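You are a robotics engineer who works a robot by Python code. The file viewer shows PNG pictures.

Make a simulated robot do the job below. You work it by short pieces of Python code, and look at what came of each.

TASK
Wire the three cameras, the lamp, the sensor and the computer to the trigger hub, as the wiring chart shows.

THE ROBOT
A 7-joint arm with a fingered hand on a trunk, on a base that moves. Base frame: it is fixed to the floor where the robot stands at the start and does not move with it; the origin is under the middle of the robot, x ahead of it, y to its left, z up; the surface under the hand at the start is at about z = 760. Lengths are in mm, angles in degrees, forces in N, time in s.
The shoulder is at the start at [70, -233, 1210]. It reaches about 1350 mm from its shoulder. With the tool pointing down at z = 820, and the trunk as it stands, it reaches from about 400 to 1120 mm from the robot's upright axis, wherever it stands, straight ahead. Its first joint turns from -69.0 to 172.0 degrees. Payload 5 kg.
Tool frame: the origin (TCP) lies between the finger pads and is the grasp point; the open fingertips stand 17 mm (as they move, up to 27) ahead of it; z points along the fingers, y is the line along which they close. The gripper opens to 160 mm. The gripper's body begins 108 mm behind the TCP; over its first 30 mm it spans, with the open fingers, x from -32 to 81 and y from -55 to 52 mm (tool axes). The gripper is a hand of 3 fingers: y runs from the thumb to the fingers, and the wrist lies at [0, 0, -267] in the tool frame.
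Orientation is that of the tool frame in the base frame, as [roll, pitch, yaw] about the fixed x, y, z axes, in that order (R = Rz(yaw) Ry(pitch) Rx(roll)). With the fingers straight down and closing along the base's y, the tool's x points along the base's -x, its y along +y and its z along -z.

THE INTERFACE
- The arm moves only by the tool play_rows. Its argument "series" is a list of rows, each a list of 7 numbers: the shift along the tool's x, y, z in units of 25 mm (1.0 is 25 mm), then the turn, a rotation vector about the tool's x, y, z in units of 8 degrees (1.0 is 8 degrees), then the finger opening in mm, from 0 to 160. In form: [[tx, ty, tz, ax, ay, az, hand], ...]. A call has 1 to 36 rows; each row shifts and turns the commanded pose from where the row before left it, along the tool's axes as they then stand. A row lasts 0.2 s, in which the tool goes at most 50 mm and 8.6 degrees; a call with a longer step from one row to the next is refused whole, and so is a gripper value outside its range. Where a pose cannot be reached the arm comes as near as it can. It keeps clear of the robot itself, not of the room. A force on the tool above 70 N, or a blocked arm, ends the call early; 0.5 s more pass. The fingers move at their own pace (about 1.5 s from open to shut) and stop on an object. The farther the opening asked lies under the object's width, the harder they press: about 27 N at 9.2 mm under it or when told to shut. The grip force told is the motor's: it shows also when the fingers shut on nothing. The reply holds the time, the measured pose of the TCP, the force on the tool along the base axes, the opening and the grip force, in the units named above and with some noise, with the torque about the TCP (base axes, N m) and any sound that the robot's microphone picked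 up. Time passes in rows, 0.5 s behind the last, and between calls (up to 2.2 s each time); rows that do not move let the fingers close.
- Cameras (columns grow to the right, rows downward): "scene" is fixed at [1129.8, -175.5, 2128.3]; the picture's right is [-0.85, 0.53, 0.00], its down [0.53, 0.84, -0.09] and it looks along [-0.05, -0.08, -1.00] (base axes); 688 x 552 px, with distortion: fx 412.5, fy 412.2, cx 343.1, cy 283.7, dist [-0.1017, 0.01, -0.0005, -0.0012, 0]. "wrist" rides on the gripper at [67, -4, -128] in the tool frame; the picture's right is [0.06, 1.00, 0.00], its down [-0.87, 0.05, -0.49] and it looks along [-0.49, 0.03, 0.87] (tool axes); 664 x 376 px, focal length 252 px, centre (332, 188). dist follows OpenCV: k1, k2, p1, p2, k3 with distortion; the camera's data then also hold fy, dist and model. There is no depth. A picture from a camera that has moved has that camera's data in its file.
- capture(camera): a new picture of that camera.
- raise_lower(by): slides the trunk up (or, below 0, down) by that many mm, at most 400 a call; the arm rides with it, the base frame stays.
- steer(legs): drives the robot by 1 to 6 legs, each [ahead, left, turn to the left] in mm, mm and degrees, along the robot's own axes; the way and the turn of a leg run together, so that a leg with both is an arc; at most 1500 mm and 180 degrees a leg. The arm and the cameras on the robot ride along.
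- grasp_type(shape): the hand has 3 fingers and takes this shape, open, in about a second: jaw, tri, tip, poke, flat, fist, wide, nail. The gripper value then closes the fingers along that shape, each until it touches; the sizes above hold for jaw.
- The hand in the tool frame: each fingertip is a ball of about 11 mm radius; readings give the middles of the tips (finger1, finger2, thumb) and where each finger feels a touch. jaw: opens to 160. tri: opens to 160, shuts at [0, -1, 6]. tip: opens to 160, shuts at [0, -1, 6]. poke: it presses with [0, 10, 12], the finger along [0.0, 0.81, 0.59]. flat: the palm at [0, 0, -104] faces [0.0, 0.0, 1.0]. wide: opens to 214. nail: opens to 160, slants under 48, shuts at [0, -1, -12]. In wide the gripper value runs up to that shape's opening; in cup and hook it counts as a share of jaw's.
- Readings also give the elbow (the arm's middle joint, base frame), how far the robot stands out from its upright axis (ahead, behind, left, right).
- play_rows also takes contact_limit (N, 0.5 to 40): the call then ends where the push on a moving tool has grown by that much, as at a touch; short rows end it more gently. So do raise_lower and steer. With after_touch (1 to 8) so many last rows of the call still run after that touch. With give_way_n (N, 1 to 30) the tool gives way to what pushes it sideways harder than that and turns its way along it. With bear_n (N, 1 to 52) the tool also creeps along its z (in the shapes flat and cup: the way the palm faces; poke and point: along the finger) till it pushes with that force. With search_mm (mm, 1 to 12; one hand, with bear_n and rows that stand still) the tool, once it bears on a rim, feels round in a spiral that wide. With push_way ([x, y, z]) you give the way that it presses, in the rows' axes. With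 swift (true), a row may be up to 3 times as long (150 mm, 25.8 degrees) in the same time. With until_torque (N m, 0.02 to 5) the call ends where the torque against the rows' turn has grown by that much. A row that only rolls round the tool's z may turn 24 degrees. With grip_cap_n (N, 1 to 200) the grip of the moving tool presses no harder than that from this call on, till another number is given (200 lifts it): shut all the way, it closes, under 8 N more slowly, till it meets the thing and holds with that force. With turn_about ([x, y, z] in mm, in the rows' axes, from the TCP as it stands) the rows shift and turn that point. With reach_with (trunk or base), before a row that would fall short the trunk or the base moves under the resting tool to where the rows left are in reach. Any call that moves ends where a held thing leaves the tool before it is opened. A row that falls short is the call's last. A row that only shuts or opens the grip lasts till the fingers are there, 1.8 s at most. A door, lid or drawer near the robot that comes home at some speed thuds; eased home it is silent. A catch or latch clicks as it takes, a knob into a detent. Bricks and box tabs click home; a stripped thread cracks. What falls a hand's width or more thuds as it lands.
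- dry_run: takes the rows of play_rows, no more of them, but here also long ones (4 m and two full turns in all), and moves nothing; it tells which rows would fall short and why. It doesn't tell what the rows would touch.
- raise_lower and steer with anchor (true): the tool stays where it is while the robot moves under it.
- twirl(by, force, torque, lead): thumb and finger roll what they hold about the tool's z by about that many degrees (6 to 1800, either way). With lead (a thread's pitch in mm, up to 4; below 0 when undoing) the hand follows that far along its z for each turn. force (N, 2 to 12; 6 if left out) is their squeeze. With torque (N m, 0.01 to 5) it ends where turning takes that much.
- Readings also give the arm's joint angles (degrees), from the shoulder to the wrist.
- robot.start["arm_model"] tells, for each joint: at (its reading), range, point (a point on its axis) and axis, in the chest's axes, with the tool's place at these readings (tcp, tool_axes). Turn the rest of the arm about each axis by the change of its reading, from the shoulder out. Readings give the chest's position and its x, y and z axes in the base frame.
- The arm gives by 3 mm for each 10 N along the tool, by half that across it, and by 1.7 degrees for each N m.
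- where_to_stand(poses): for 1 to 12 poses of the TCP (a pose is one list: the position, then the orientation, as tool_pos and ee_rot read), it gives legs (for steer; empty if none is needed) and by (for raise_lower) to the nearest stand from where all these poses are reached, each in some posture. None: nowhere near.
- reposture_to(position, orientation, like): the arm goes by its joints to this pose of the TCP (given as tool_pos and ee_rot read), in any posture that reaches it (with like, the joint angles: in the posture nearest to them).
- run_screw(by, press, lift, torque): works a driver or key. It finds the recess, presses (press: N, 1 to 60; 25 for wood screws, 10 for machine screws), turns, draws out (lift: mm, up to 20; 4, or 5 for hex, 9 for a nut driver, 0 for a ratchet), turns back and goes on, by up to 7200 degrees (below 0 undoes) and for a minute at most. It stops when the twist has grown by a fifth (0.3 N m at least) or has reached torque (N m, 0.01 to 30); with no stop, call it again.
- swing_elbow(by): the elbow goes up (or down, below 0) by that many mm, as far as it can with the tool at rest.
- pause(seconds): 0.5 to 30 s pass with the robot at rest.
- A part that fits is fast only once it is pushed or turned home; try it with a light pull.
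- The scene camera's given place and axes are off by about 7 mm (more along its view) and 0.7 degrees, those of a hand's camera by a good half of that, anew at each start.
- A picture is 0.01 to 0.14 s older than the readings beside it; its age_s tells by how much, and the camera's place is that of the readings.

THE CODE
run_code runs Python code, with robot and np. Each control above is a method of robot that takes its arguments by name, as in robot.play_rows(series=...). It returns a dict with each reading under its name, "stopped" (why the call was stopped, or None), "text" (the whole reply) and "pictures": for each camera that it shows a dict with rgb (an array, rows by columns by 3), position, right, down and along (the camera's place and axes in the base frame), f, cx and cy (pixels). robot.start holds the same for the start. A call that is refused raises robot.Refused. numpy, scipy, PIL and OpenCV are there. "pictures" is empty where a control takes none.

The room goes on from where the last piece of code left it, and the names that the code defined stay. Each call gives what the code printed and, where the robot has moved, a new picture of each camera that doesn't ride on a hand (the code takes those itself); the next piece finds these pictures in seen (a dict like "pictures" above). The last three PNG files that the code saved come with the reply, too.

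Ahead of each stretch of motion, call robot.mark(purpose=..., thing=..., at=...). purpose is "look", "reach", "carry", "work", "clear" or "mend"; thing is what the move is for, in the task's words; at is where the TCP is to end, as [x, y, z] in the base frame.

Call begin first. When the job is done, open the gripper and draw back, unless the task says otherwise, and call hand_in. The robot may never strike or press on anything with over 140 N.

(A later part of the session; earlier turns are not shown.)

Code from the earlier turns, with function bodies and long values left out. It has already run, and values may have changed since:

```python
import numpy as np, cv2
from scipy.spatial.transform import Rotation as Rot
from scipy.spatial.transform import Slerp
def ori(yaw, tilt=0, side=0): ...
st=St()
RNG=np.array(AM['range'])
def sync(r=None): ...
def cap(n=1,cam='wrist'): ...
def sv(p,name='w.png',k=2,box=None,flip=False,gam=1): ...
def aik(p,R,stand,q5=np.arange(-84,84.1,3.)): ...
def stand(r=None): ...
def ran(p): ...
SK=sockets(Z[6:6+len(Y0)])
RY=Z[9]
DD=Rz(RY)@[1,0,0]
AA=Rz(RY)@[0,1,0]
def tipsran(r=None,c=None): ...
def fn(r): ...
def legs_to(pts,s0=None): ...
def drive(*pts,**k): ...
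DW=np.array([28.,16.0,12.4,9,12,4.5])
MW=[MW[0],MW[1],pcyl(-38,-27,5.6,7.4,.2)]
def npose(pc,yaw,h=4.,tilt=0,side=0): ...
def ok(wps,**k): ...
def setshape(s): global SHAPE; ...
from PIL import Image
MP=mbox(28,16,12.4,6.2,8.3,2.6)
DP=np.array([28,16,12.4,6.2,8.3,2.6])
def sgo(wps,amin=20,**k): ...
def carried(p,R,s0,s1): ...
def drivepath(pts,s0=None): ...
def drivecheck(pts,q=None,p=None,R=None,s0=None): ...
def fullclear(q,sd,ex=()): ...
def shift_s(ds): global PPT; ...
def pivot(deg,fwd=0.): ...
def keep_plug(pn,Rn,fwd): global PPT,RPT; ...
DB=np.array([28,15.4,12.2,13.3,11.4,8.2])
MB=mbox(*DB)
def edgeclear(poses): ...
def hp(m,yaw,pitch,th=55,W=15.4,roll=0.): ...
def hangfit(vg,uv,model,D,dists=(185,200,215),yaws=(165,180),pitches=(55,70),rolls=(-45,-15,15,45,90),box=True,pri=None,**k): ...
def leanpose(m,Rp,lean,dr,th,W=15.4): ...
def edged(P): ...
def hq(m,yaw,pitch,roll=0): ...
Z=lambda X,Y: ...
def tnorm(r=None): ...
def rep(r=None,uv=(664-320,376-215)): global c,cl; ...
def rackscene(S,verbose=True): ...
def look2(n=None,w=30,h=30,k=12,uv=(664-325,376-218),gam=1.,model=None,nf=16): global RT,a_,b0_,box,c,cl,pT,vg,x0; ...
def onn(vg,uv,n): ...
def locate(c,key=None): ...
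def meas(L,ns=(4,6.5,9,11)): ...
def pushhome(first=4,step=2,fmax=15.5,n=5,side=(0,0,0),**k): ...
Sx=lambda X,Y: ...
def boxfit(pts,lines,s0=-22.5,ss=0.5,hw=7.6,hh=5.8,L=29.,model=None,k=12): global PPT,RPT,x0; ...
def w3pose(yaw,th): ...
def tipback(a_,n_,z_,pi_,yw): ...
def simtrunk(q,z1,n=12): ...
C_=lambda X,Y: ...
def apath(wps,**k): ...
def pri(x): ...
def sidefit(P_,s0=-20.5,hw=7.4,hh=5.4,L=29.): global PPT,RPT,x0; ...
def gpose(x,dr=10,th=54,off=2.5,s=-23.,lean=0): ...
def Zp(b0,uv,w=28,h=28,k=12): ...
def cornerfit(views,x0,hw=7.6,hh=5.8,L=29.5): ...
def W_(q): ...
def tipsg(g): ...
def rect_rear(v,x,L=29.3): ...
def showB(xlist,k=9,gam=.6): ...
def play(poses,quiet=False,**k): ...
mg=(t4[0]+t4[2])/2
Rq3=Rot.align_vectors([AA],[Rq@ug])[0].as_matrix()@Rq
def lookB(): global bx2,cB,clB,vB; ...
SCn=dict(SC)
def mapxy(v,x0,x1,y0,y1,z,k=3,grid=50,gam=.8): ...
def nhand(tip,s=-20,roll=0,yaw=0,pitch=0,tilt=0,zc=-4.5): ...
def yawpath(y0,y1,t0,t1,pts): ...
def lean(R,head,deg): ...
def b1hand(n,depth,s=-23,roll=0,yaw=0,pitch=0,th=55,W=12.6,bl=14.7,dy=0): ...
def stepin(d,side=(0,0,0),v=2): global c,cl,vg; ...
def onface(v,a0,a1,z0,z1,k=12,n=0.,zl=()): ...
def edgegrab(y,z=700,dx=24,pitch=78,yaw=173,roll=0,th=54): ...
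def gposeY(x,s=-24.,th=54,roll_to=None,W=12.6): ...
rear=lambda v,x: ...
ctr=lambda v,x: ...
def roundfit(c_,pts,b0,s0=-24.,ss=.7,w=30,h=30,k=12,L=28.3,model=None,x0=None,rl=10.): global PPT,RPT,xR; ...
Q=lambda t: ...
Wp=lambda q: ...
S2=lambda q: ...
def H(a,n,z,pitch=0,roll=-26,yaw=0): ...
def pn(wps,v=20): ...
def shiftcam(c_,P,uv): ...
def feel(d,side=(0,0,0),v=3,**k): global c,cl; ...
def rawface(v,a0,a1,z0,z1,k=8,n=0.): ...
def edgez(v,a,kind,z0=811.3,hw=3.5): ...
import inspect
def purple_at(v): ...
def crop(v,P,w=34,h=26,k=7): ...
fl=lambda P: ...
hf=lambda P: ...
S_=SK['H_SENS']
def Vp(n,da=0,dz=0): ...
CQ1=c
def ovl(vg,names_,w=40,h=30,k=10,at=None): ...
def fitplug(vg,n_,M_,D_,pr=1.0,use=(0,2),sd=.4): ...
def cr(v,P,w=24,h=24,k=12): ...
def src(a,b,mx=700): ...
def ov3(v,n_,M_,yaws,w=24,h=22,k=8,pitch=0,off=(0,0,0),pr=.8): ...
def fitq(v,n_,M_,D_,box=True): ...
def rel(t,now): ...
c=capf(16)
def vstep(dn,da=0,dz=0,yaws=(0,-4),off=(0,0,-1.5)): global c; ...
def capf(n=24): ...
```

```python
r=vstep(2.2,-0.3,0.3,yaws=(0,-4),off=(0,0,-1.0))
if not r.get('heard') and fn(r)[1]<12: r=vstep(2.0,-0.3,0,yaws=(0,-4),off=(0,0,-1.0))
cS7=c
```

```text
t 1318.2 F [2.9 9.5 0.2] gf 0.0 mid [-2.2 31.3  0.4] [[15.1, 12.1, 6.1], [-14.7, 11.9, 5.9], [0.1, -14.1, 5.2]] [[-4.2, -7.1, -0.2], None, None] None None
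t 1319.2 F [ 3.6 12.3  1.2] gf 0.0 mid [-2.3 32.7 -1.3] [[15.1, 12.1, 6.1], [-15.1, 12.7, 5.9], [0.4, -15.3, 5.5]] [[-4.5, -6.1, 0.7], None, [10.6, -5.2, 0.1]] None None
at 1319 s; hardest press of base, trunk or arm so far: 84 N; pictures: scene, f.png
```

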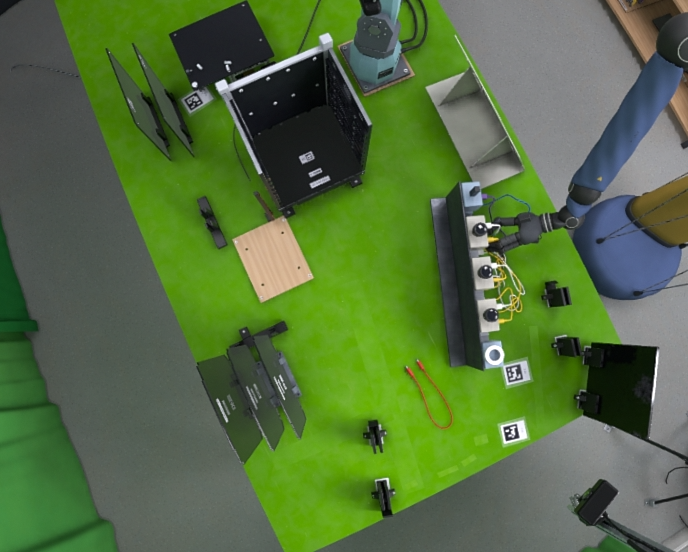

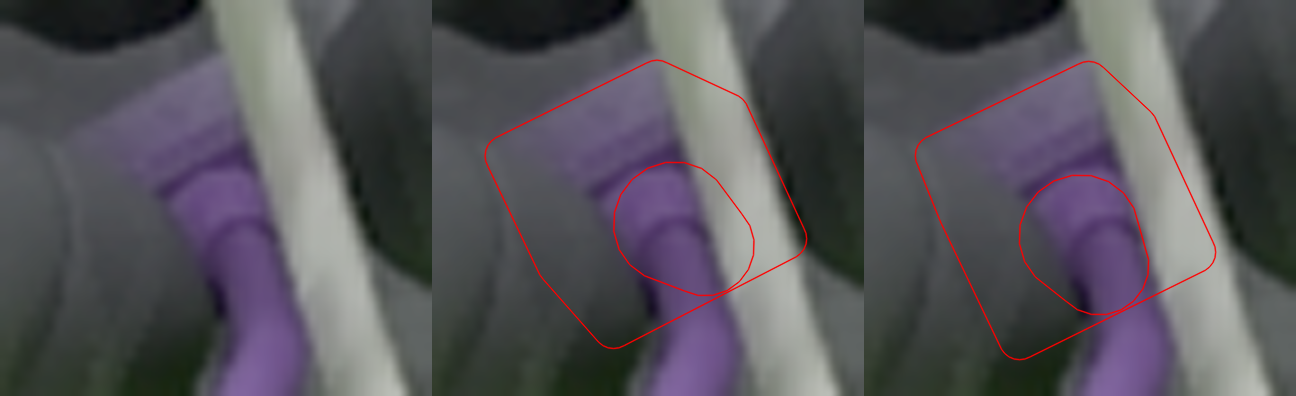

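```python
r=vstep(1.5,-0.3,0.4,yaws=(0,-4),off=(0,0,-1.0));cS8=c
```

```text
t 1320.3 F [ 3.6 14.7 -0. ] gf 0.1 mid [-1.9 32.2 -0.6] [[15.5, 12.3, 5.8], [-15.3, 12.3, 5.9], [0.4, -15.3, 5.5]] [[-6.4, -5.6, 0.6], None, [8.9, -4.6, -0.2]] None None
at 1320 s; hardest press of base, trunk or arm so far: 84 N; pictures: scene, f.png
```

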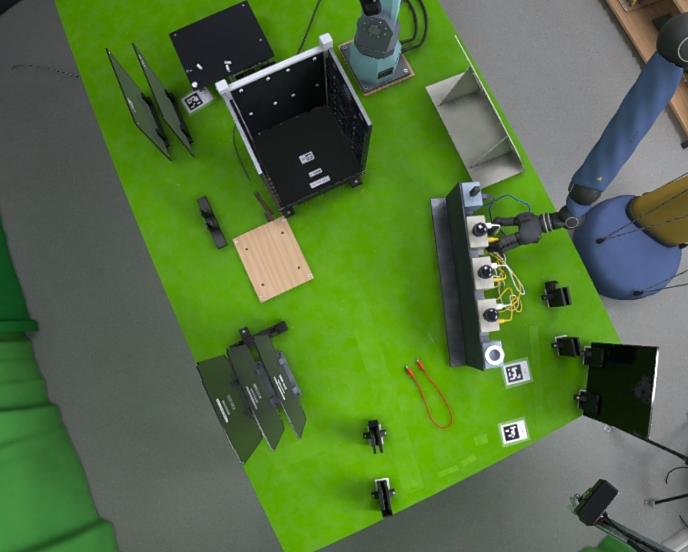

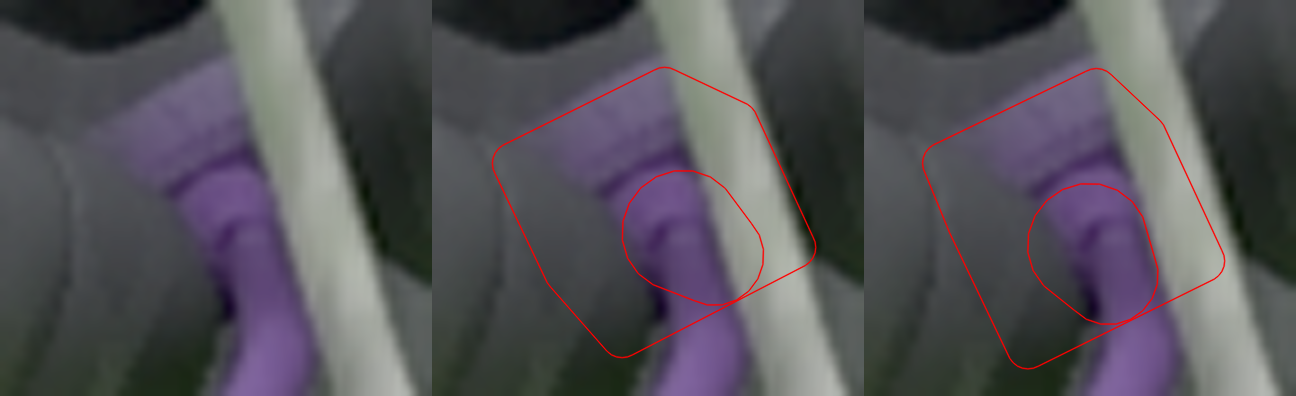

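```python
p0=st.p.copy()
r=play([(p0-DD*3+AA*.5,st.R,5.),(p0-DD*7+AA*1.2,st.R,5.),(p0-DD*11+AA*2.2,st.R,5.),(p0-DD*13+AA*3,st.R,9.),(p0-DD*13+AA*3,st.R,9.),(p0-DD*13+AA*3,st.R,9.)],quiet=True)
c=capf(24);cS9=c;T=tipsran(c=c)-ran(S_);print(fn(r),((T[0]+T[2])/2).round(1),r['fingertips'],tnorm(r))
Image.fromarray(ov3(c,'H_SENS',MP,(0,-4),k=9,off=(0,0,-1),pr=.4)).save('f.png')
```

```text
[-0.08  0.42 -0.31] [ 0.2 37.3  0.8] [[15.5, 15.8, 6.9], [-14.7, 15.2, 6.4], [0.7, -15.9, 4.4]] [None, None, None]
at 1322 s; hardest press of base, trunk or arm so far: 84 N; pictures: scene, f.png
```

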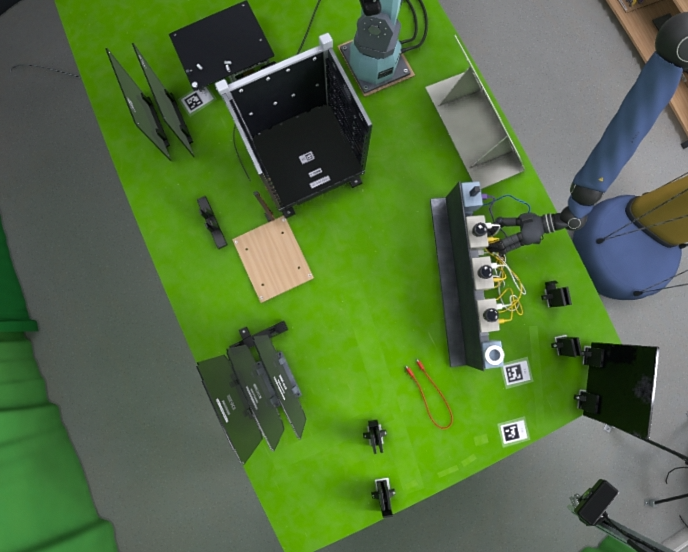

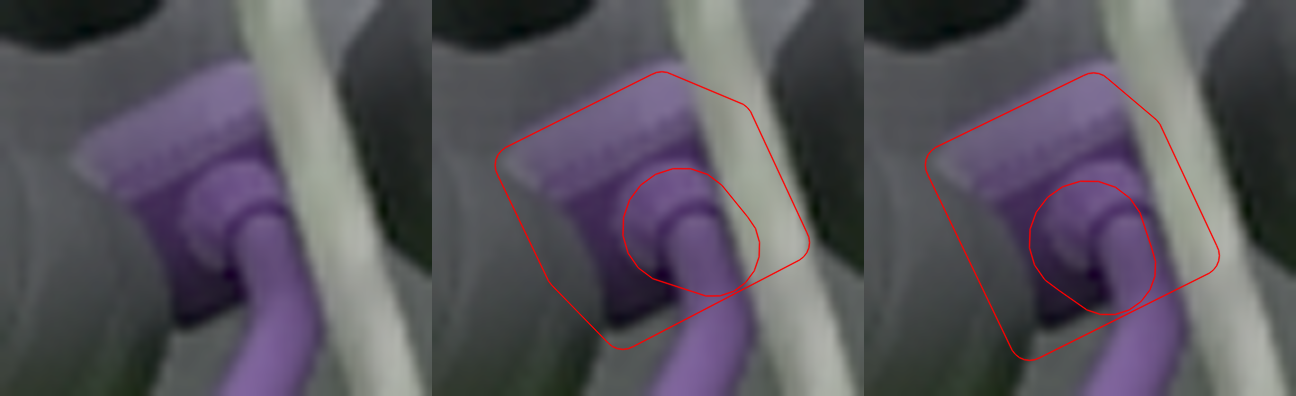

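```python
s=cap(16,'scene');SCn['rgb']=s['rgb']
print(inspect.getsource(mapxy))
im=mapxy(SCn,450,1300,-150,600,761,k=1.5);print(type(im))
if im is not None: Image.fromarray(im).save('o.png')
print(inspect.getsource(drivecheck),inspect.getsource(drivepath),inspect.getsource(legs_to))
```

```text
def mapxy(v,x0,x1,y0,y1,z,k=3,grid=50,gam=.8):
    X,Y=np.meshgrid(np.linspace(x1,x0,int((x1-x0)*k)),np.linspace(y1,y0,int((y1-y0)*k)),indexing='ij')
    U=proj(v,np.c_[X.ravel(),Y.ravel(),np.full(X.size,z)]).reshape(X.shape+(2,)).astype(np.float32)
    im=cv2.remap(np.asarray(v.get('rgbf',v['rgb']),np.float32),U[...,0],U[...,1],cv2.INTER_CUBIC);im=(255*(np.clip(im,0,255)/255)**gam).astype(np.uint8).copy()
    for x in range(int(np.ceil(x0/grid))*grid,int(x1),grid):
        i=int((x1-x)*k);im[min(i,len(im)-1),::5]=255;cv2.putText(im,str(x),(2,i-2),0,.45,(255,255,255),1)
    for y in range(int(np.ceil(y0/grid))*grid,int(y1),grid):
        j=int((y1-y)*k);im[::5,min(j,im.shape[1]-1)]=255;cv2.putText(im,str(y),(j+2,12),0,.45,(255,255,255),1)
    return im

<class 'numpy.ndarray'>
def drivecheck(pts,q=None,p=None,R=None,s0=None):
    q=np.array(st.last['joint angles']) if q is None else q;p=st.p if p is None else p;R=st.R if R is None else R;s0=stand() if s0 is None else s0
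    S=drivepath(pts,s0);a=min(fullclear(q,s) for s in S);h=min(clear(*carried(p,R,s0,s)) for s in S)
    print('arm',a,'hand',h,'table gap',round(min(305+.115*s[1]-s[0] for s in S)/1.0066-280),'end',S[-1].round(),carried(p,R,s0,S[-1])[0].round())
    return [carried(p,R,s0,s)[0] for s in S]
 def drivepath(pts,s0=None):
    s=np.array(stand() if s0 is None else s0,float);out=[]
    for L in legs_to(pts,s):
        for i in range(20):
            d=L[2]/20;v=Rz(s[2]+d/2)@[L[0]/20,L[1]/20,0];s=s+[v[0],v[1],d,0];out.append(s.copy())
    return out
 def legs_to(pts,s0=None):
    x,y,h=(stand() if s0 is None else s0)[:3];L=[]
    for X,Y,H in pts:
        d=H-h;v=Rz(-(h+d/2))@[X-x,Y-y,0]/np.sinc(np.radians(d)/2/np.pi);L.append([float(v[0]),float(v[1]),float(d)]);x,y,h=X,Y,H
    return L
at 1322 s; hardest press of base, trunk or arm so far: 84 N; pictures: o.png
```

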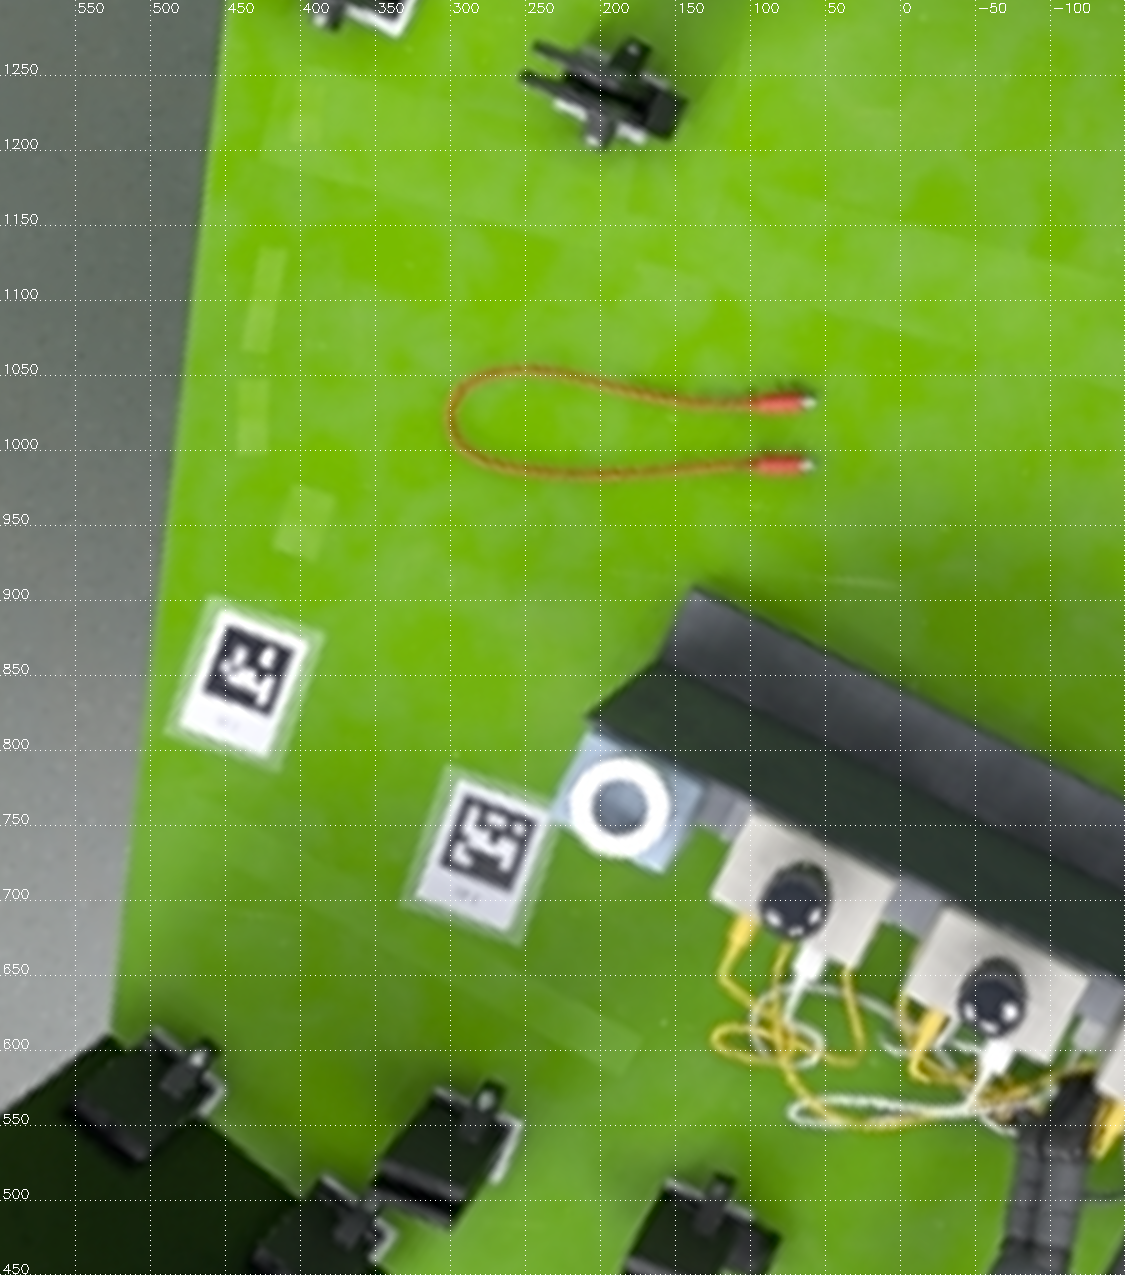

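```python
S_=SK['POWER'];bl=9.5
pk,Rk=npose(np.array([1028,90,0.]),-90,h=4)
poses={'pick':(pk,Rk),'pick30':npose(np.array([1028,90,0.]),-60,h=4),'drag':(np.array([930,300,930.]),lean(ori(-50),0,20)),'far':(np.array([720,330,1040.]),lean(ori(-30),10,20)),
 'nailP':nhand(SK['POWER']+DD*6,s=-23.5,roll=-15),'b1P':b1hand('POWER',6,roll=-15,th=55,s=-24,bl=9.5),'b1L':b1hand('H_LAMP',9.5,roll=-24,th=55,s=-24,bl=9.5),
 'pick2':npose(np.array([880,290,0.]),-20,h=4),'sensV':(SK['H_SENS']-DD*36-Rq3@mg,Rq3)}
for sd in [(-60,330,45,1530),(-20,250,45,1530),(0,200,50,1530),(-100,330,35,1530)]:
    print(sd)
    for k,(p,R) in poses.items():
        o=aik(p,R,sd,np.arange(-84,84.1,8.));g=[(q[:8].round().tolist(),fullclear(q,sd)) for q in o[:12] if fullclear(q,sd)[0]>25]
        print('  ',k,len(o),g[:1],[x for x in g if x[0][2]<-40][:1])
print(st.last['joint angles'],RNG)
```

```text
(-60, 330, 45, 1530)
   pick 23 [([24.0, 37.0, 42.0, 39.0, -44.0, -78.0, 36.0, 37.0], (58, 'lens124'))] [([62.0, 60.0, -115.0, 39.0, -44.0, 26.0, 128.0, 32.0], (117, 'rig'))]
   pick30 23 [([24.0, 37.0, 42.0, 39.0, -44.0, -78.0, 6.0, 37.0], (58, 'lens124'))] [([62.0, 60.0, -115.0, 39.0, -44.0, 26.0, 98.0, 32.0], (117, 'rig'))]
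   drag 33 [([13.0, 12.0, 36.0, 96.0, -4.0, -94.0, -28.0, 21.0], (46, 'panel'))] []
   far 31 [([-46.0, 114.0, 9.0, 127.0, -44.0, -27.0, 119.0, 17.0], (186, 'rig'))] [([79.0, 83.0, -100.0, 126.0, -68.0, -32.0, 114.0, 16.0], (182, 'rig'))]
   nailP 14 [([85.0, 5.0, 122.0, 99.0, 52.0, 4.0, 149.0, 23.0], (67, 'rig'))] [([89.0, 77.0, -126.0, 97.0, -68.0, -4.0, 92.0, 16.0], (58, 'rig'))]
   b1P 29 [([-15.0, 68.0, -28.0, 116.0, 4.0, -96.0, 45.0, 19.0], (83, 'panel'))] [([-8.0, 71.0, -41.0, 116.0, 20.0, -96.0, 36.0, 19.0], (83, 'panel'))]
   b1L 32 [([-13.0, 68.0, -39.0, 108.0, -4.0, -93.0, 54.0, 22.0], (44, 'holder2'))] [([-11.0, 68.0, -43.0, 108.0, 4.0, -93.0, 48.0, 22.0], (44, 'holder2'))]
   pick2 30 [([59.0, 64.0, -98.0, 73.0, -52.0, -2.0, 73.0, 32.0], (89, 'rig'))] [([59.0, 64.0, -98.0, 73.0, -52.0, -2.0, 73.0, 32.0], (89, 'rig'))]
   sensV 18 [([-48.0, 0.0, 41.0, 111.0, 12.0, -29.0, -17.0, 18.0], (154, 'holder1'))] [([-50.0, 72.0, -43.0, 107.0, 76.0, -57.0, 33.0, 8.0], (154, 'chart'))]
(-20, 250, 45, 1530)
   pick 28 [([57.0, 63.0, -97.0, 51.0, -52.0, 10.0, 128.0, 32.0], (157, 'rack'))] [([57.0, 63.0, -97.0, 51.0, -52.0, 10.0, 128.0, 32.0], (157, 'rack'))]
   pick30 27 [([57.0, 63.0, -97.0, 51.0, -52.0, 10.0, 97.0, 32.0], (157, 'rack'))] [([57.0, 63.0, -97.0, 51.0, -52.0, 10.0, 97.0, 32.0], (157, 'rack'))]
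   drag 30 [([11.0, 12.0, 27.0, 99.0, -4.0, -95.0, -19.0, 20.0], (94, 'holder1'))] []
   far 22 [([98.0, 70.0, -122.0, 128.0, -68.0, -32.0, 129.0, 16.0], (164, 'rig'))] [([98.0, 70.0, -122.0, 128.0, -68.0, -32.0, 129.0, 16.0], (164, 'rig'))]
   nailP 10 [([86.0, -4.0, 123.0, 103.0, 52.0, 3.0, 154.0, 18.0], (66, 'rig'))] [([89.0, 71.0, -126.0, 102.0, -68.0, -4.0, 102.0, 16.0], (53, 'rig'))]
   b1P 23 [([1.0, 65.0, -45.0, 118.0, 4.0, -104.0, 47.0, 11.0], (83, 'panel'))] [([1.0, 65.0, -45.0, 118.0, 4.0, -104.0, 47.0, 11.0], (83, 'panel'))]
   b1L 25 [([1.0, 64.0, -54.0, 110.0, 4.0, -102.0, 49.0, 13.0], (44, 'holder2'))] [([1.0, 64.0, -54.0, 110.0, 4.0, -102.0, 49.0, 13.0], (44, 'holder2'))]
   pick2 30 [([63.0, 60.0, -103.0, 77.0, -52.0, -5.0, 82.0, 32.0], (83, 'rig'))] [([63.0, 60.0, -103.0, 77.0, -52.0, -5.0, 82.0, 32.0], (83, 'rig'))]
   sensV 14 [([-47.0, -5.0, 34.0, 116.0, 20.0, -29.0, -26.0, 18.0], (154, 'holder1'))] []
(0, 200, 50, 1530)
   pick 32 [([64.0, 67.0, -112.0, 60.0, -44.0, 12.0, 140.0, 32.0], (157, 'rack'))] [([64.0, 67.0, -112.0, 60.0, -44.0, 12.0, 140.0, 32.0], (157, 'rack'))]
   pick30 32 [([64.0, 67.0, -112.0, 60.0, -44.0, 12.0, 110.0, 35.0], (157, 'rack'))] [([64.0, 67.0, -112.0, 60.0, -44.0, 12.0, 110.0, 35.0], (157, 'rack'))]
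   drag 31 [([8.0, 12.0, 28.0, 102.0, -4.0, -96.0, -14.0, 19.0], (76, 'holder1'))] []
   far 20 [([103.0, 68.0, -129.0, 129.0, -68.0, -33.0, 137.0, 15.0], (145, 'rig'))] [([103.0, 68.0, -129.0, 129.0, -68.0, -33.0, 137.0, 15.0], (145, 'rig'))]
   nailP 11 [([91.0, 1.0, 130.0, 107.0, 44.0, 4.0, 153.0, 17.0], (66, 'rig'))] [([88.0, 73.0, -125.0, 105.0, -68.0, -5.0, 107.0, 16.0], (49, 'rig'))]
   b1P 18 [([-3.0, 63.0, -41.0, 119.0, 4.0, -109.0, 49.0, 6.0], (83, 'panel'))] [([-3.0, 63.0, -41.0, 119.0, 4.0, -109.0, 49.0, 6.0], (83, 'panel'))]
   b1L 22 [([-5.0, 62.0, -49.0, 112.0, 4.0, -106.0, 50.0, 9.0], (44, 'holder2'))] [([-5.0, 62.0, -49.0, 112.0, 4.0, -106.0, 50.0, 9.0], (44, 'holder2'))]
   pick2 30 [([60.0, 63.0, -100.0, 80.0, -52.0, -7.0, 86.0, 32.0], (81, 'rig'))] [([60.0, 63.0, -100.0, 80.0, -52.0, -7.0, 86.0, 32.0], (81, 'rig'))]
   sensV 19 [([-49.0, -8.0, 30.0, 118.0, 28.0, -29.0, -27.0, 15.0], (154, 'holder1'))] [([35.0, 73.0, -129.0, 118.0, -36.0, -101.0, 157.0, 14.0], (145, 'holder1'))]
(-100, 330, 35, 1530)
   pick 12 [([42.0, 30.0, 28.0, 24.0, -4.0, -74.0, -1.0, 22.0], (76, 'lens240'))] [([62.0, 36.0, -144.0, 11.0, -28.0, 52.0, 145.0, 3.0], (120, 'lens240'))]
   pick30 12 [([42.0, 30.0, 28.0, 24.0, -4.0, -74.0, -31.0, 22.0], (76, 'lens240'))] [([62.0, 36.0, -144.0, 11.0, -28.0, 52.0, 115.0, 3.0], (120, 'lens240'))]
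   drag 31 [([80.0, 59.0, -108.0, 82.0, -52.0, -18.0, 107.0, 32.0], (27, 'rig'))] [([80.0, 59.0, -108.0, 82.0, -52.0, -18.0, 107.0, 32.0], (27, 'rig'))]
   far 26 [([100.0, 66.0, -124.0, 118.0, -60.0, -26.0, 112.0, 23.0], (191, 'rig'))] [([100.0, 66.0, -124.0, 118.0, -60.0, -26.0, 112.0, 23.0], (191, 'rig'))]
   nailP 10 [([91.0, -0.0, 129.0, 91.0, 44.0, 14.0, 150.0, 18.0], (77, 'rig'))] [([89.0, 61.0, -126.0, 88.0, -68.0, 1.0, 89.0, 16.0], (65, 'rig'))]
   b1P 26 [([10.0, 63.0, -46.0, 110.0, -4.0, -94.0, 43.0, 21.0], (83, 'panel'))] [([10.0, 63.0, -46.0, 110.0, -4.0, -94.0, 43.0, 21.0], (83, 'panel'))]
   b1L 28 [([13.0, 64.0, -59.0, 102.0, -4.0, -91.0, 46.0, 24.0], (44, 'holder2'))] [([13.0, 64.0, -59.0, 102.0, -4.0, -91.0, 46.0, 24.0], (44, 'holder2'))]
   pick2 30 [([69.0, 48.0, -111.0, 60.0, -52.0, 5.0, 71.0, 32.0], (101, 'rig'))] [([69.0, 48.0, -111.0, 60.0, -52.0, 5.0, 71.0, 32.0], (101, 'rig'))]
   sensV 18 [([-39.0, 8.0, 34.0, 109.0, 12.0, -33.0, -22.0, 27.0], (154, 'holder1'))] [([25.0, 79.0, -117.0, 106.0, 68.0, -64.0, 44.0, 16.0], (147, 'chart'))]
[58.7, 68.8, -116.5, 88.4, 9.2, -55.8, 70.0] [[ -66.  170.]
 [ -23.  147.]
 [-147.  147.]
 [   2.  144.]
 [ -84.   84.]
 [-115.  115.]
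 [-172.  172.]]
at 1322 s; hardest press of base, trunk or arm so far: 84 N; pictures: none, as the robot has not moved
```

```python
RS=(-60,320,45,1530)
SS=SK['H_SENS']
def Vp(n,da=0,dz=0): return SS-DD*n+AA*da+[0,0,dz]-Rq3@mg
pc=np.array([1000,90,1075.]);Rc=lean(ori(-55),-10,22)
pt,Rt=carried(pc,Rc,RS,stand());print(pt,ran(pt))
Rm=Slerp([0,1],Rot.from_matrix([Rq3,Rt]))(.35).as_matrix()
wps=[(Vp(48,1.5,1),Rq3,18),(Vp(62,4,8),Rq3,26),(Vp(85,8,22),Rq3,46),(Vp(125,8,55),Rq3,50),(Vp(135,8,170),Rm,55),(pt,Rt,60)]
kw=dict(v=30,blend=25,acc=5)
print(ok(wps,**kw));a=apath(wps,**kw);print(a);print(pn(wps))
Hs=drivecheck([RS[:3]],q=a[2],p=pt,R=Rt);print(np.array(Hs)[::4].round())
```

```text
[ 530.25 -304.32 1074.9 ] [-280.8    23.15 1074.9 ]
20 clear (110, 'rack') | every row is in reach
True
((152, 'holder1'), 20, array([ 74.,  91., -88.,  93., -64., -18., 100.]), array([  28., -382., 1528.]))
[('H_D3', (6.9, 'f10.25')), ('H_SENS', (8.6, 'th0.0')), ('H_LINK', (9.7, 'th0.0')), ('hub', (22.2, 'f2nail')), ('chart', (28.7, 'th0.0')), ('C_TRIG', (30.0, 'f21.25'))]
arm (72, 'rig') hand (80, 'rig') table gap 119 end [ -60.  320.   45. 1530.] [1000.   90. 1075.]
[[ 557. -289. 1075.]
 [ 662. -223. 1075.]
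 [ 761. -150. 1075.]
 [ 854.  -69. 1075.]
 [ 940.   20. 1075.]]
at 1322 s; hardest press of base, trunk or arm so far: 84 N; pictures: scene
```

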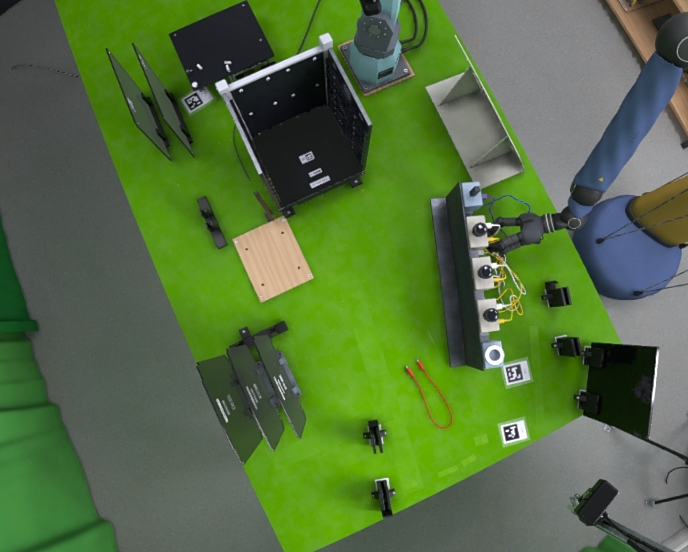

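```python
robot.mark(purpose='clear',thing='purple plug in HUB SENSOR',at=Vp(125,8,55).round().tolist())
r=sgo(wps[:4],v=16,blend=10,acc=5,hold=1)
CQ4=capf(24);sv(CQ4,'w.png',2,flip=True);print(fn(r))
for n_,M_,D_ in (('H_SENS',MP,DP),('H_D3',MW,DW),('H_D2',MW,DW),('H_LINK',MB,DB)):
    vg,F=fitq(CQ4,n_,M_,D_);x=F['x'];print(n_,'sc %.0f'%F['sc'],(ran(x[:3])-ran(SK[n_])).round(1),(x[3:]-[RY,0,0]).round(1))
```

```text
9 clear (110, 'rack') | every row is in reach
arm ((152, 'holder1'), 29, array([  61.,   74., -118.,  104.,   13.,  -65.,   65.]), array([ 135., -304., 1429.]))
t 1324.2 pos [511.3, -111.8, 876.8] rot [139.9, 44.3, 106.8] F [-0.5, -0.5, 0.1] M [-0.01, 0.02, -0.02] w 48.2 gf 0.1 stop None
[-0.67  0.22  0.1 ]
H_SENS sc 30 [-1.2 -0.  -0.8] [-2.7 -1.4 -0.6]
H_D3 sc 47 [-0.6  0.1 -0.7] [-3.3  1.9 -1.5]
H_D2 sc 63 [-0.7 -0.2 -0.7] [-5.  -2.9  1.8]
H_LINK sc 36 [-1.2 -0.  -0.8] [ 4.7 -2.   0.9]
at 1324 s; hardest press of base, trunk or arm so far: 84 N; pictures: scene, w.png
```

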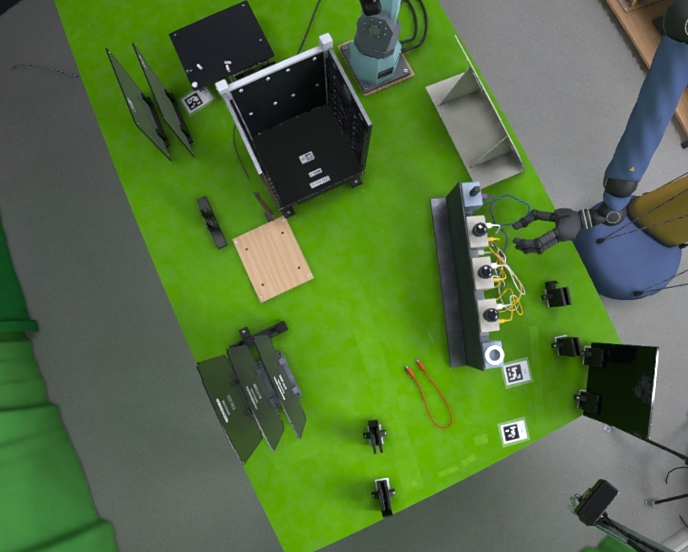

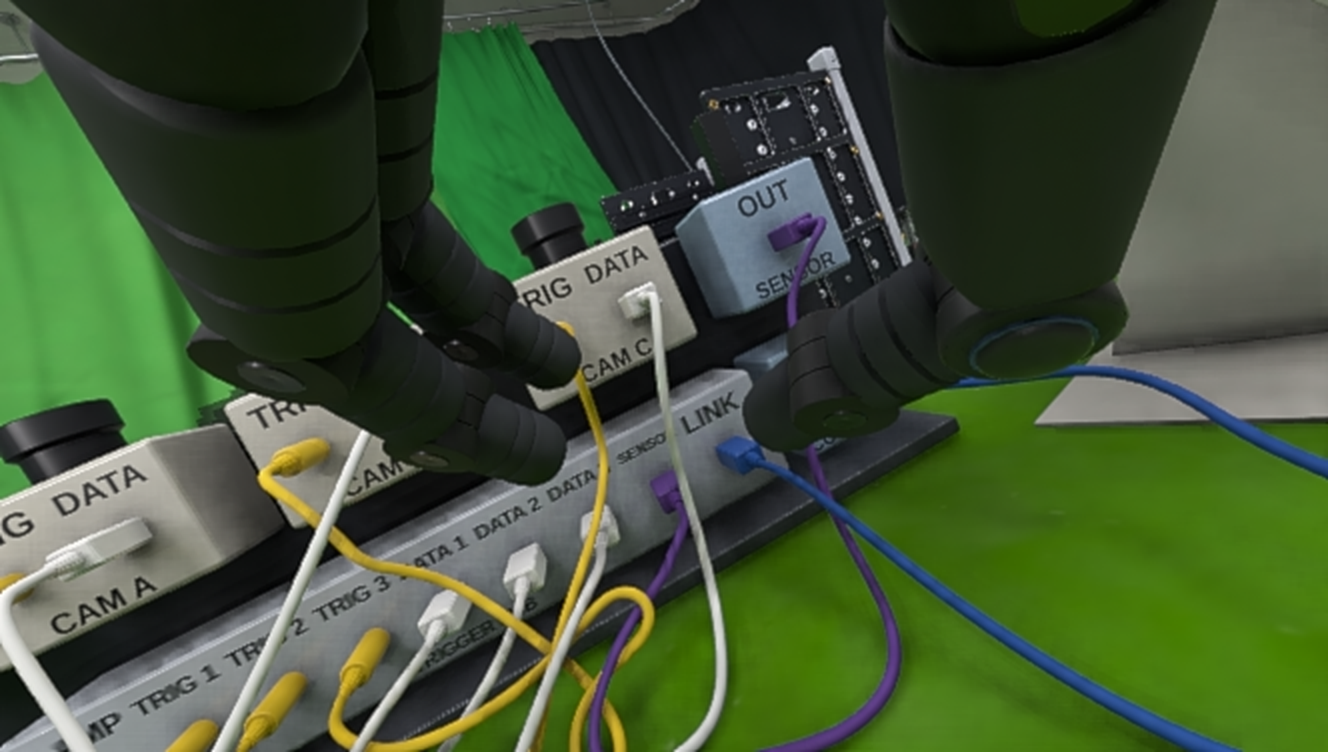

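```python
Image.fromarray(np.vstack([np.hstack([ov3(v,'H_LINK',MB,(0,),w=18,h=16,k=10,pr=.4,off=o),ov3(v,'H_SENS',MP,(0,),w=18,h=16,k=10,pr=.4,off=o)]) for v,o in ((CQ1,(0,0,-.3)),(CQ4,(-1,0,-.8)))])).save('f.png')
```

```text
at 1324 s; hardest press of base, trunk or arm so far: 84 N; pictures: f.png
```

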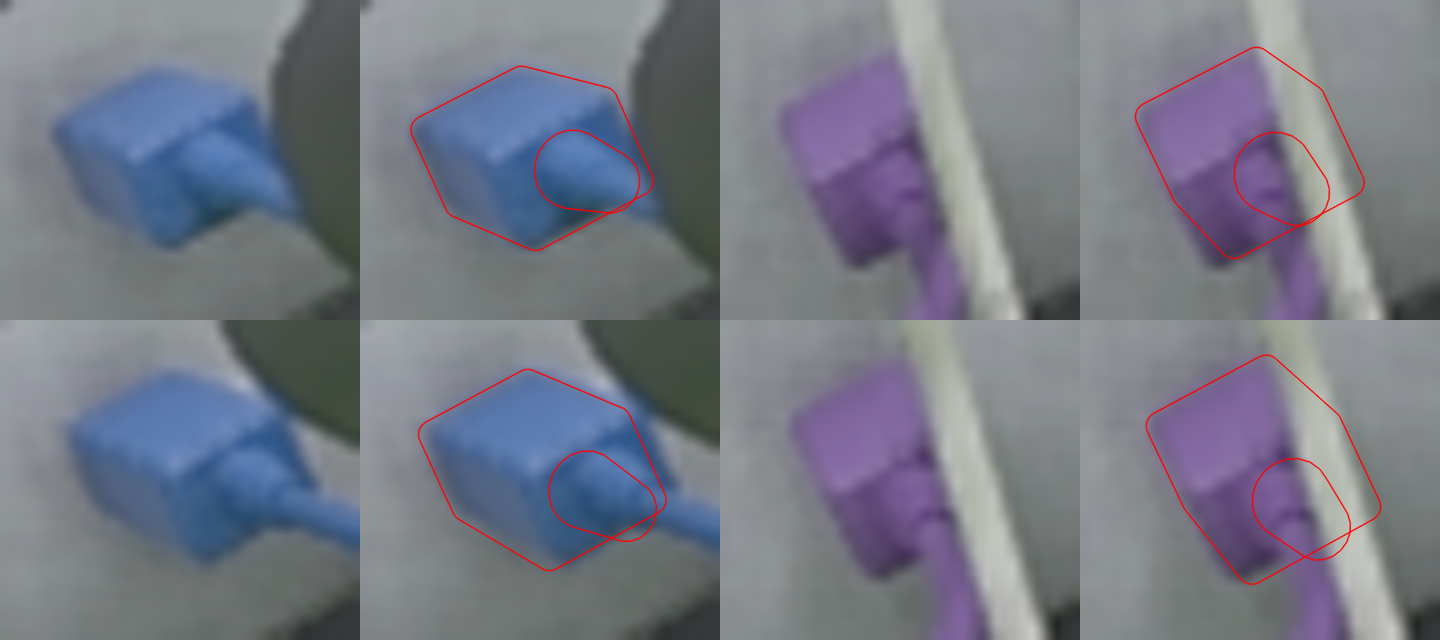

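```python
pc=np.array([1005,55,1070.]);Rc=lean(ori(-55),-10,22)
pt,Rt_=carried(pc,Rc,RS,stand())
Rm=Slerp([0,1],Rot.from_matrix([Rq3,Rt_]))(.35).as_matrix()
wps=[(Vp(135,0,180),Rm,55),(pt,Rt_,60)]
a=apath(wps);print(pn(wps));Hs=drivecheck([RS[:3]],q=a[2],p=pt,R=Rt_)
robot.mark(purpose='reach',thing='red lead, first plug',at=pk.round().tolist())
r=sgo(wps,v=38,blend=60,acc=10)
print(r['joint angles'],r['elbow']);Hs=drivecheck([RS[:3]])
```

```text
[('chart', (7.7, 'th0.0')), ('C_TRIG', (56.1, 'f2nail')), ('sensrod', (69.9, 'f1nail')), ('C_DATA', (71.4, 'f2nail')), ('B_DATA', (83.3, 'f21.0')), ('lens-124', (88.3, 'f10.0'))]
arm (112, 'rig') hand (115, 'rig') table gap 119 end [ -60.  320.   45. 1527.] [1005.   55. 1067.]
13 clear (111, 'chart') | every row is in reach
arm ((192, 'holder1'), 23, array([ 76.,  93., -91.,  91., -61., -17.,  97.]), array([  11., -390., 1528.]))
t 1327.3 pos [520.0, -339.5, 1067.4] rot [164.0, 15.2, 100.5] F [-0.8, -0.4, 0.5] M [0.01, -0.01, 0.03] w 58.8 gf 0.1 stop None
[70.6, 93.3, -86.3, 92.3, -60.6, -17.5, 96.8] [14.1, -400.5, 1527.8]
arm (106, 'rig') hand (115, 'rig') table gap 119 end [ -60.  320.   45. 1528.] [1005.   55. 1067.]
at 1327 s; hardest press of base, trunk or arm so far: 84 N; pictures: scene
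```

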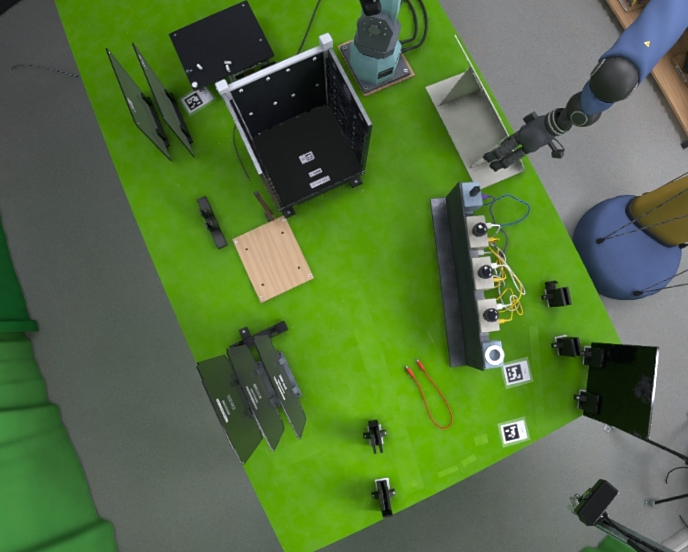

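```python
r=drive(RS[:3])
if not r['stopped']:
    r=setshape('nail');sync(r);print(r['joint angles'],r['elbow'],stand())
    c=capf(12);sv(c,'w.png',2,flip=True)
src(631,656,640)
```

```text
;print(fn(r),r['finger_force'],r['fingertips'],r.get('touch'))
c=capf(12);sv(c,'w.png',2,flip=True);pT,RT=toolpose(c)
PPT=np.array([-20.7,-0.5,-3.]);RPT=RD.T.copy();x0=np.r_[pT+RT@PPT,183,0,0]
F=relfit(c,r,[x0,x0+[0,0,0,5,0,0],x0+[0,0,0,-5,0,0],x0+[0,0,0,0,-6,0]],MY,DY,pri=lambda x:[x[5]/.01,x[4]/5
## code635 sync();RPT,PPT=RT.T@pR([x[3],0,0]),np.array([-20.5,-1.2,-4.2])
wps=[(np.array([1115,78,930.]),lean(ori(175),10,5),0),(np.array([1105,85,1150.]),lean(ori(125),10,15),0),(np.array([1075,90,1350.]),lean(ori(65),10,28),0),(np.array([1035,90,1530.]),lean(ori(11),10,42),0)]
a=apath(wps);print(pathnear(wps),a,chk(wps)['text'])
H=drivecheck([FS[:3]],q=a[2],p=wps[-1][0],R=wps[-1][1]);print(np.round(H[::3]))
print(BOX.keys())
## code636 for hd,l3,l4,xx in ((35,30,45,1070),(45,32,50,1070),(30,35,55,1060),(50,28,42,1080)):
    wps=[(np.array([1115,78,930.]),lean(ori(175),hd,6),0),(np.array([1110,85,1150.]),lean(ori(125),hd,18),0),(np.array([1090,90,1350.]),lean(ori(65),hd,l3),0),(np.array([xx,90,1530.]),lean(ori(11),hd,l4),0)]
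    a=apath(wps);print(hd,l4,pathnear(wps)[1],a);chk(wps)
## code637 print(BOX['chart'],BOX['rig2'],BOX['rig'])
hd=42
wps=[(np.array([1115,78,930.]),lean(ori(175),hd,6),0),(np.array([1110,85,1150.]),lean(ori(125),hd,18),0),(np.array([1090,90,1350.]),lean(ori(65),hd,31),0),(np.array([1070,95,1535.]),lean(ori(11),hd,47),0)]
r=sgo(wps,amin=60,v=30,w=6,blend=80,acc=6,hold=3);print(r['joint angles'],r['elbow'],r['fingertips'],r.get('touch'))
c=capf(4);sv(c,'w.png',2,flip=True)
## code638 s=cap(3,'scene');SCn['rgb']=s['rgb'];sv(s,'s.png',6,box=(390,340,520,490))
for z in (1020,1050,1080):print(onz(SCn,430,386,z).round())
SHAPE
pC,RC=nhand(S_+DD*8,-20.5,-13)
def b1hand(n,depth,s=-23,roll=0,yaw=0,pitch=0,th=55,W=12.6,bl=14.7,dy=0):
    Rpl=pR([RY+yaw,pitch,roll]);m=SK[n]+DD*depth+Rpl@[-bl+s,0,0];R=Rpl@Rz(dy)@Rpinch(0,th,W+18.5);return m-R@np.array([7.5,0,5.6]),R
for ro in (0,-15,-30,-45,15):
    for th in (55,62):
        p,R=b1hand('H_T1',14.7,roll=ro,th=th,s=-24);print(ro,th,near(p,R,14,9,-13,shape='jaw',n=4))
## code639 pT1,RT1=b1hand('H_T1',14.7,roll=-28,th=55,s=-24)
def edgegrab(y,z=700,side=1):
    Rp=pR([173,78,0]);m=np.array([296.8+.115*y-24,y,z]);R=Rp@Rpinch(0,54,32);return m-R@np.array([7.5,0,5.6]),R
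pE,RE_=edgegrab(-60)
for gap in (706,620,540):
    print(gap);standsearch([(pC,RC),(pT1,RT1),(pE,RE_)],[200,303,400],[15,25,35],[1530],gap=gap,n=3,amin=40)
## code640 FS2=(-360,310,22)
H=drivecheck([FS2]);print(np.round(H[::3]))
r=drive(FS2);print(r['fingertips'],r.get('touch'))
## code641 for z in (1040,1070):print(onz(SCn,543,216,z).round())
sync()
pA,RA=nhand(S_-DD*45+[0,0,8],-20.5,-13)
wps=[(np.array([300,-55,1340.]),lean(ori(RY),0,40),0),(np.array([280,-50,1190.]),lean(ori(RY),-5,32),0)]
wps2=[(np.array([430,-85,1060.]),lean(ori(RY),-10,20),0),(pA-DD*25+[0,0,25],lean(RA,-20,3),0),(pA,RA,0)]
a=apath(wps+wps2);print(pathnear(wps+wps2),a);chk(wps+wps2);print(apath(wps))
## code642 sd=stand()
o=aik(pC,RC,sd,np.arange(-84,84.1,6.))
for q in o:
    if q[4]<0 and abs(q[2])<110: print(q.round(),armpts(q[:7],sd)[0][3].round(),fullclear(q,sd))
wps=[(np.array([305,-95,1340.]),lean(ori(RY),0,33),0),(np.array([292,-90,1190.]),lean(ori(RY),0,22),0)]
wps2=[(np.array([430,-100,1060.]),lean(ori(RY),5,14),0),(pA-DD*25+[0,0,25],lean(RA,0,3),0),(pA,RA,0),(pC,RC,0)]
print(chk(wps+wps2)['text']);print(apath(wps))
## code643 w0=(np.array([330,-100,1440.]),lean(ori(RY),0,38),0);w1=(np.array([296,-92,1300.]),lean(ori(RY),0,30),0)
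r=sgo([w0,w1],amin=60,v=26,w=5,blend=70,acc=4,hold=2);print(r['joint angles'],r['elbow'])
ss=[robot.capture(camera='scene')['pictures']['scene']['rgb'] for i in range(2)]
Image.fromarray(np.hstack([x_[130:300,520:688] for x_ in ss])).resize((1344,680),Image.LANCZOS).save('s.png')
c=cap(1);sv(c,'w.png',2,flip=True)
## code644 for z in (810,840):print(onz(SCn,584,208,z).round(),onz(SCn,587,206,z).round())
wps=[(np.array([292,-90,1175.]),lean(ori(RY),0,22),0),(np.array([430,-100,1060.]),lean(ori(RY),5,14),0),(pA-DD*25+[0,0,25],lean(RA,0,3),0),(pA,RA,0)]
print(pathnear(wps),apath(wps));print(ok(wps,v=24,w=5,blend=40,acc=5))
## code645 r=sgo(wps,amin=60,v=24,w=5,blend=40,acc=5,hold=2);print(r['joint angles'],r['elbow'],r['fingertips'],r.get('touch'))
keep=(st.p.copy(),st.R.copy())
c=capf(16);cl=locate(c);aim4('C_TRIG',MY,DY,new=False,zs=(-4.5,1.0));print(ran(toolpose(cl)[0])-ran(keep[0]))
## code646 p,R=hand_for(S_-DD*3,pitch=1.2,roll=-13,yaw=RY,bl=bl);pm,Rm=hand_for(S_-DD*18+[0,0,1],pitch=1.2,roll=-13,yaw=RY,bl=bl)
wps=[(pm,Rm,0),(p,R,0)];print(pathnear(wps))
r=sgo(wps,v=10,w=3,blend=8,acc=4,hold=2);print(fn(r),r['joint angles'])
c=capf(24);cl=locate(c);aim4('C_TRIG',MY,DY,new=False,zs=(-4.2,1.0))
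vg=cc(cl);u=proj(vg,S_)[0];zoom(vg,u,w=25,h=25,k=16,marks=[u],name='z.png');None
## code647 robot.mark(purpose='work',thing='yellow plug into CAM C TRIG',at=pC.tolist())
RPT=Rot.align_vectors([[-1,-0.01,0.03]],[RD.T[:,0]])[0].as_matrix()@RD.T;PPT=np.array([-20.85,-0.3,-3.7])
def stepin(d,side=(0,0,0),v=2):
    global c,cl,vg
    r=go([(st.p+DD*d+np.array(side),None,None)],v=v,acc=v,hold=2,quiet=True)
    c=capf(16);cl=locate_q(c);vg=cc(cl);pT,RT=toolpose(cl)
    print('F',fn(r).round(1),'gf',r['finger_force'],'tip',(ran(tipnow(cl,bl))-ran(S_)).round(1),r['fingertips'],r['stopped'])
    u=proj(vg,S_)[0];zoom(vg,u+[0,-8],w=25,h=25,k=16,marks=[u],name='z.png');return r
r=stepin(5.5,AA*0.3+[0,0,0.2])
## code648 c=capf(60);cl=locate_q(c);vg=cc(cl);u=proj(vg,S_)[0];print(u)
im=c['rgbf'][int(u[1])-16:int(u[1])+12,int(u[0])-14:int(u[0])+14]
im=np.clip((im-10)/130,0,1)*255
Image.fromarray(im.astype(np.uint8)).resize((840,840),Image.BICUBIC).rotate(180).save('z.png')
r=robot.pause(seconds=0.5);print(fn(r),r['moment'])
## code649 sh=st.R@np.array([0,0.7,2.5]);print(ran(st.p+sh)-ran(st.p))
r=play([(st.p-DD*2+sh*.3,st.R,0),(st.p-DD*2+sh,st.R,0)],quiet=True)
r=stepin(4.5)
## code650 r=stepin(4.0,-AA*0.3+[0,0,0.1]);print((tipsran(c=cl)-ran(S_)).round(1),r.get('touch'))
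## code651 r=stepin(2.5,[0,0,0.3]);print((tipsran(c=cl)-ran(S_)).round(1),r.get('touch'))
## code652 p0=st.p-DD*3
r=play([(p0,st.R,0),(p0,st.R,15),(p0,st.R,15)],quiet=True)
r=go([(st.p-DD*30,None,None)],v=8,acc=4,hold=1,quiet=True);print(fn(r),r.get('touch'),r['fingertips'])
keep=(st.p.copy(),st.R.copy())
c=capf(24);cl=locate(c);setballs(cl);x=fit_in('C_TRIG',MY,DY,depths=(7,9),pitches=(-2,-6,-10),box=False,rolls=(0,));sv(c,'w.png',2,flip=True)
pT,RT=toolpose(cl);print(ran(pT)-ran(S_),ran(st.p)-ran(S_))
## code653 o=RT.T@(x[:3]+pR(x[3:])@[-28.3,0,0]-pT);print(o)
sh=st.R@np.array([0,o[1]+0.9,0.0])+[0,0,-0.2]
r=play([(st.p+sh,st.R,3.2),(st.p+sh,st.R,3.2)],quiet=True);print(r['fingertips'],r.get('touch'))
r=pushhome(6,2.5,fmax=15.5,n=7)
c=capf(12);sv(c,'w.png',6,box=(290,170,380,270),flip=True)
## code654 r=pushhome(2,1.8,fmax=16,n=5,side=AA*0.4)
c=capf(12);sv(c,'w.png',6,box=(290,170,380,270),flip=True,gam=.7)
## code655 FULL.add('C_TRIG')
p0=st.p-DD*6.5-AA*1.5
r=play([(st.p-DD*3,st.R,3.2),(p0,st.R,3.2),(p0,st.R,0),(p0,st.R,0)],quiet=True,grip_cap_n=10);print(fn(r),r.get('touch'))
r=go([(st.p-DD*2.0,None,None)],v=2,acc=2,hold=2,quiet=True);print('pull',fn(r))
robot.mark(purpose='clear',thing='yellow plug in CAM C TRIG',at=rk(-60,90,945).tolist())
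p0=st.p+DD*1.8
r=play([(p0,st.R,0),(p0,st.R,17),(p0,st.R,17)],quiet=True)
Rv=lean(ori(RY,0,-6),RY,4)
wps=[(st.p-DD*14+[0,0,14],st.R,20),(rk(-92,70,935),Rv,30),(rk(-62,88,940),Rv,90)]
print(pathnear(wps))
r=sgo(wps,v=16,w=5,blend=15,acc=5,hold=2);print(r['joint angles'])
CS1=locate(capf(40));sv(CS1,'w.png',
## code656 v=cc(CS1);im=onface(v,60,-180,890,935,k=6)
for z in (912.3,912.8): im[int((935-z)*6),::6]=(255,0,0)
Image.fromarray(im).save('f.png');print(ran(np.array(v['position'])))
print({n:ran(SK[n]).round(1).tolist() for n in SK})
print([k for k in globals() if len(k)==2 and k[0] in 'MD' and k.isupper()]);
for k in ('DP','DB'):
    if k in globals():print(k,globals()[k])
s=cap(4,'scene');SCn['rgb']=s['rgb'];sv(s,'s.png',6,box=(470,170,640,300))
at 1331 s; hardest press of base, trunk or arm so far: 84 N; pictures: scene, w.png
```

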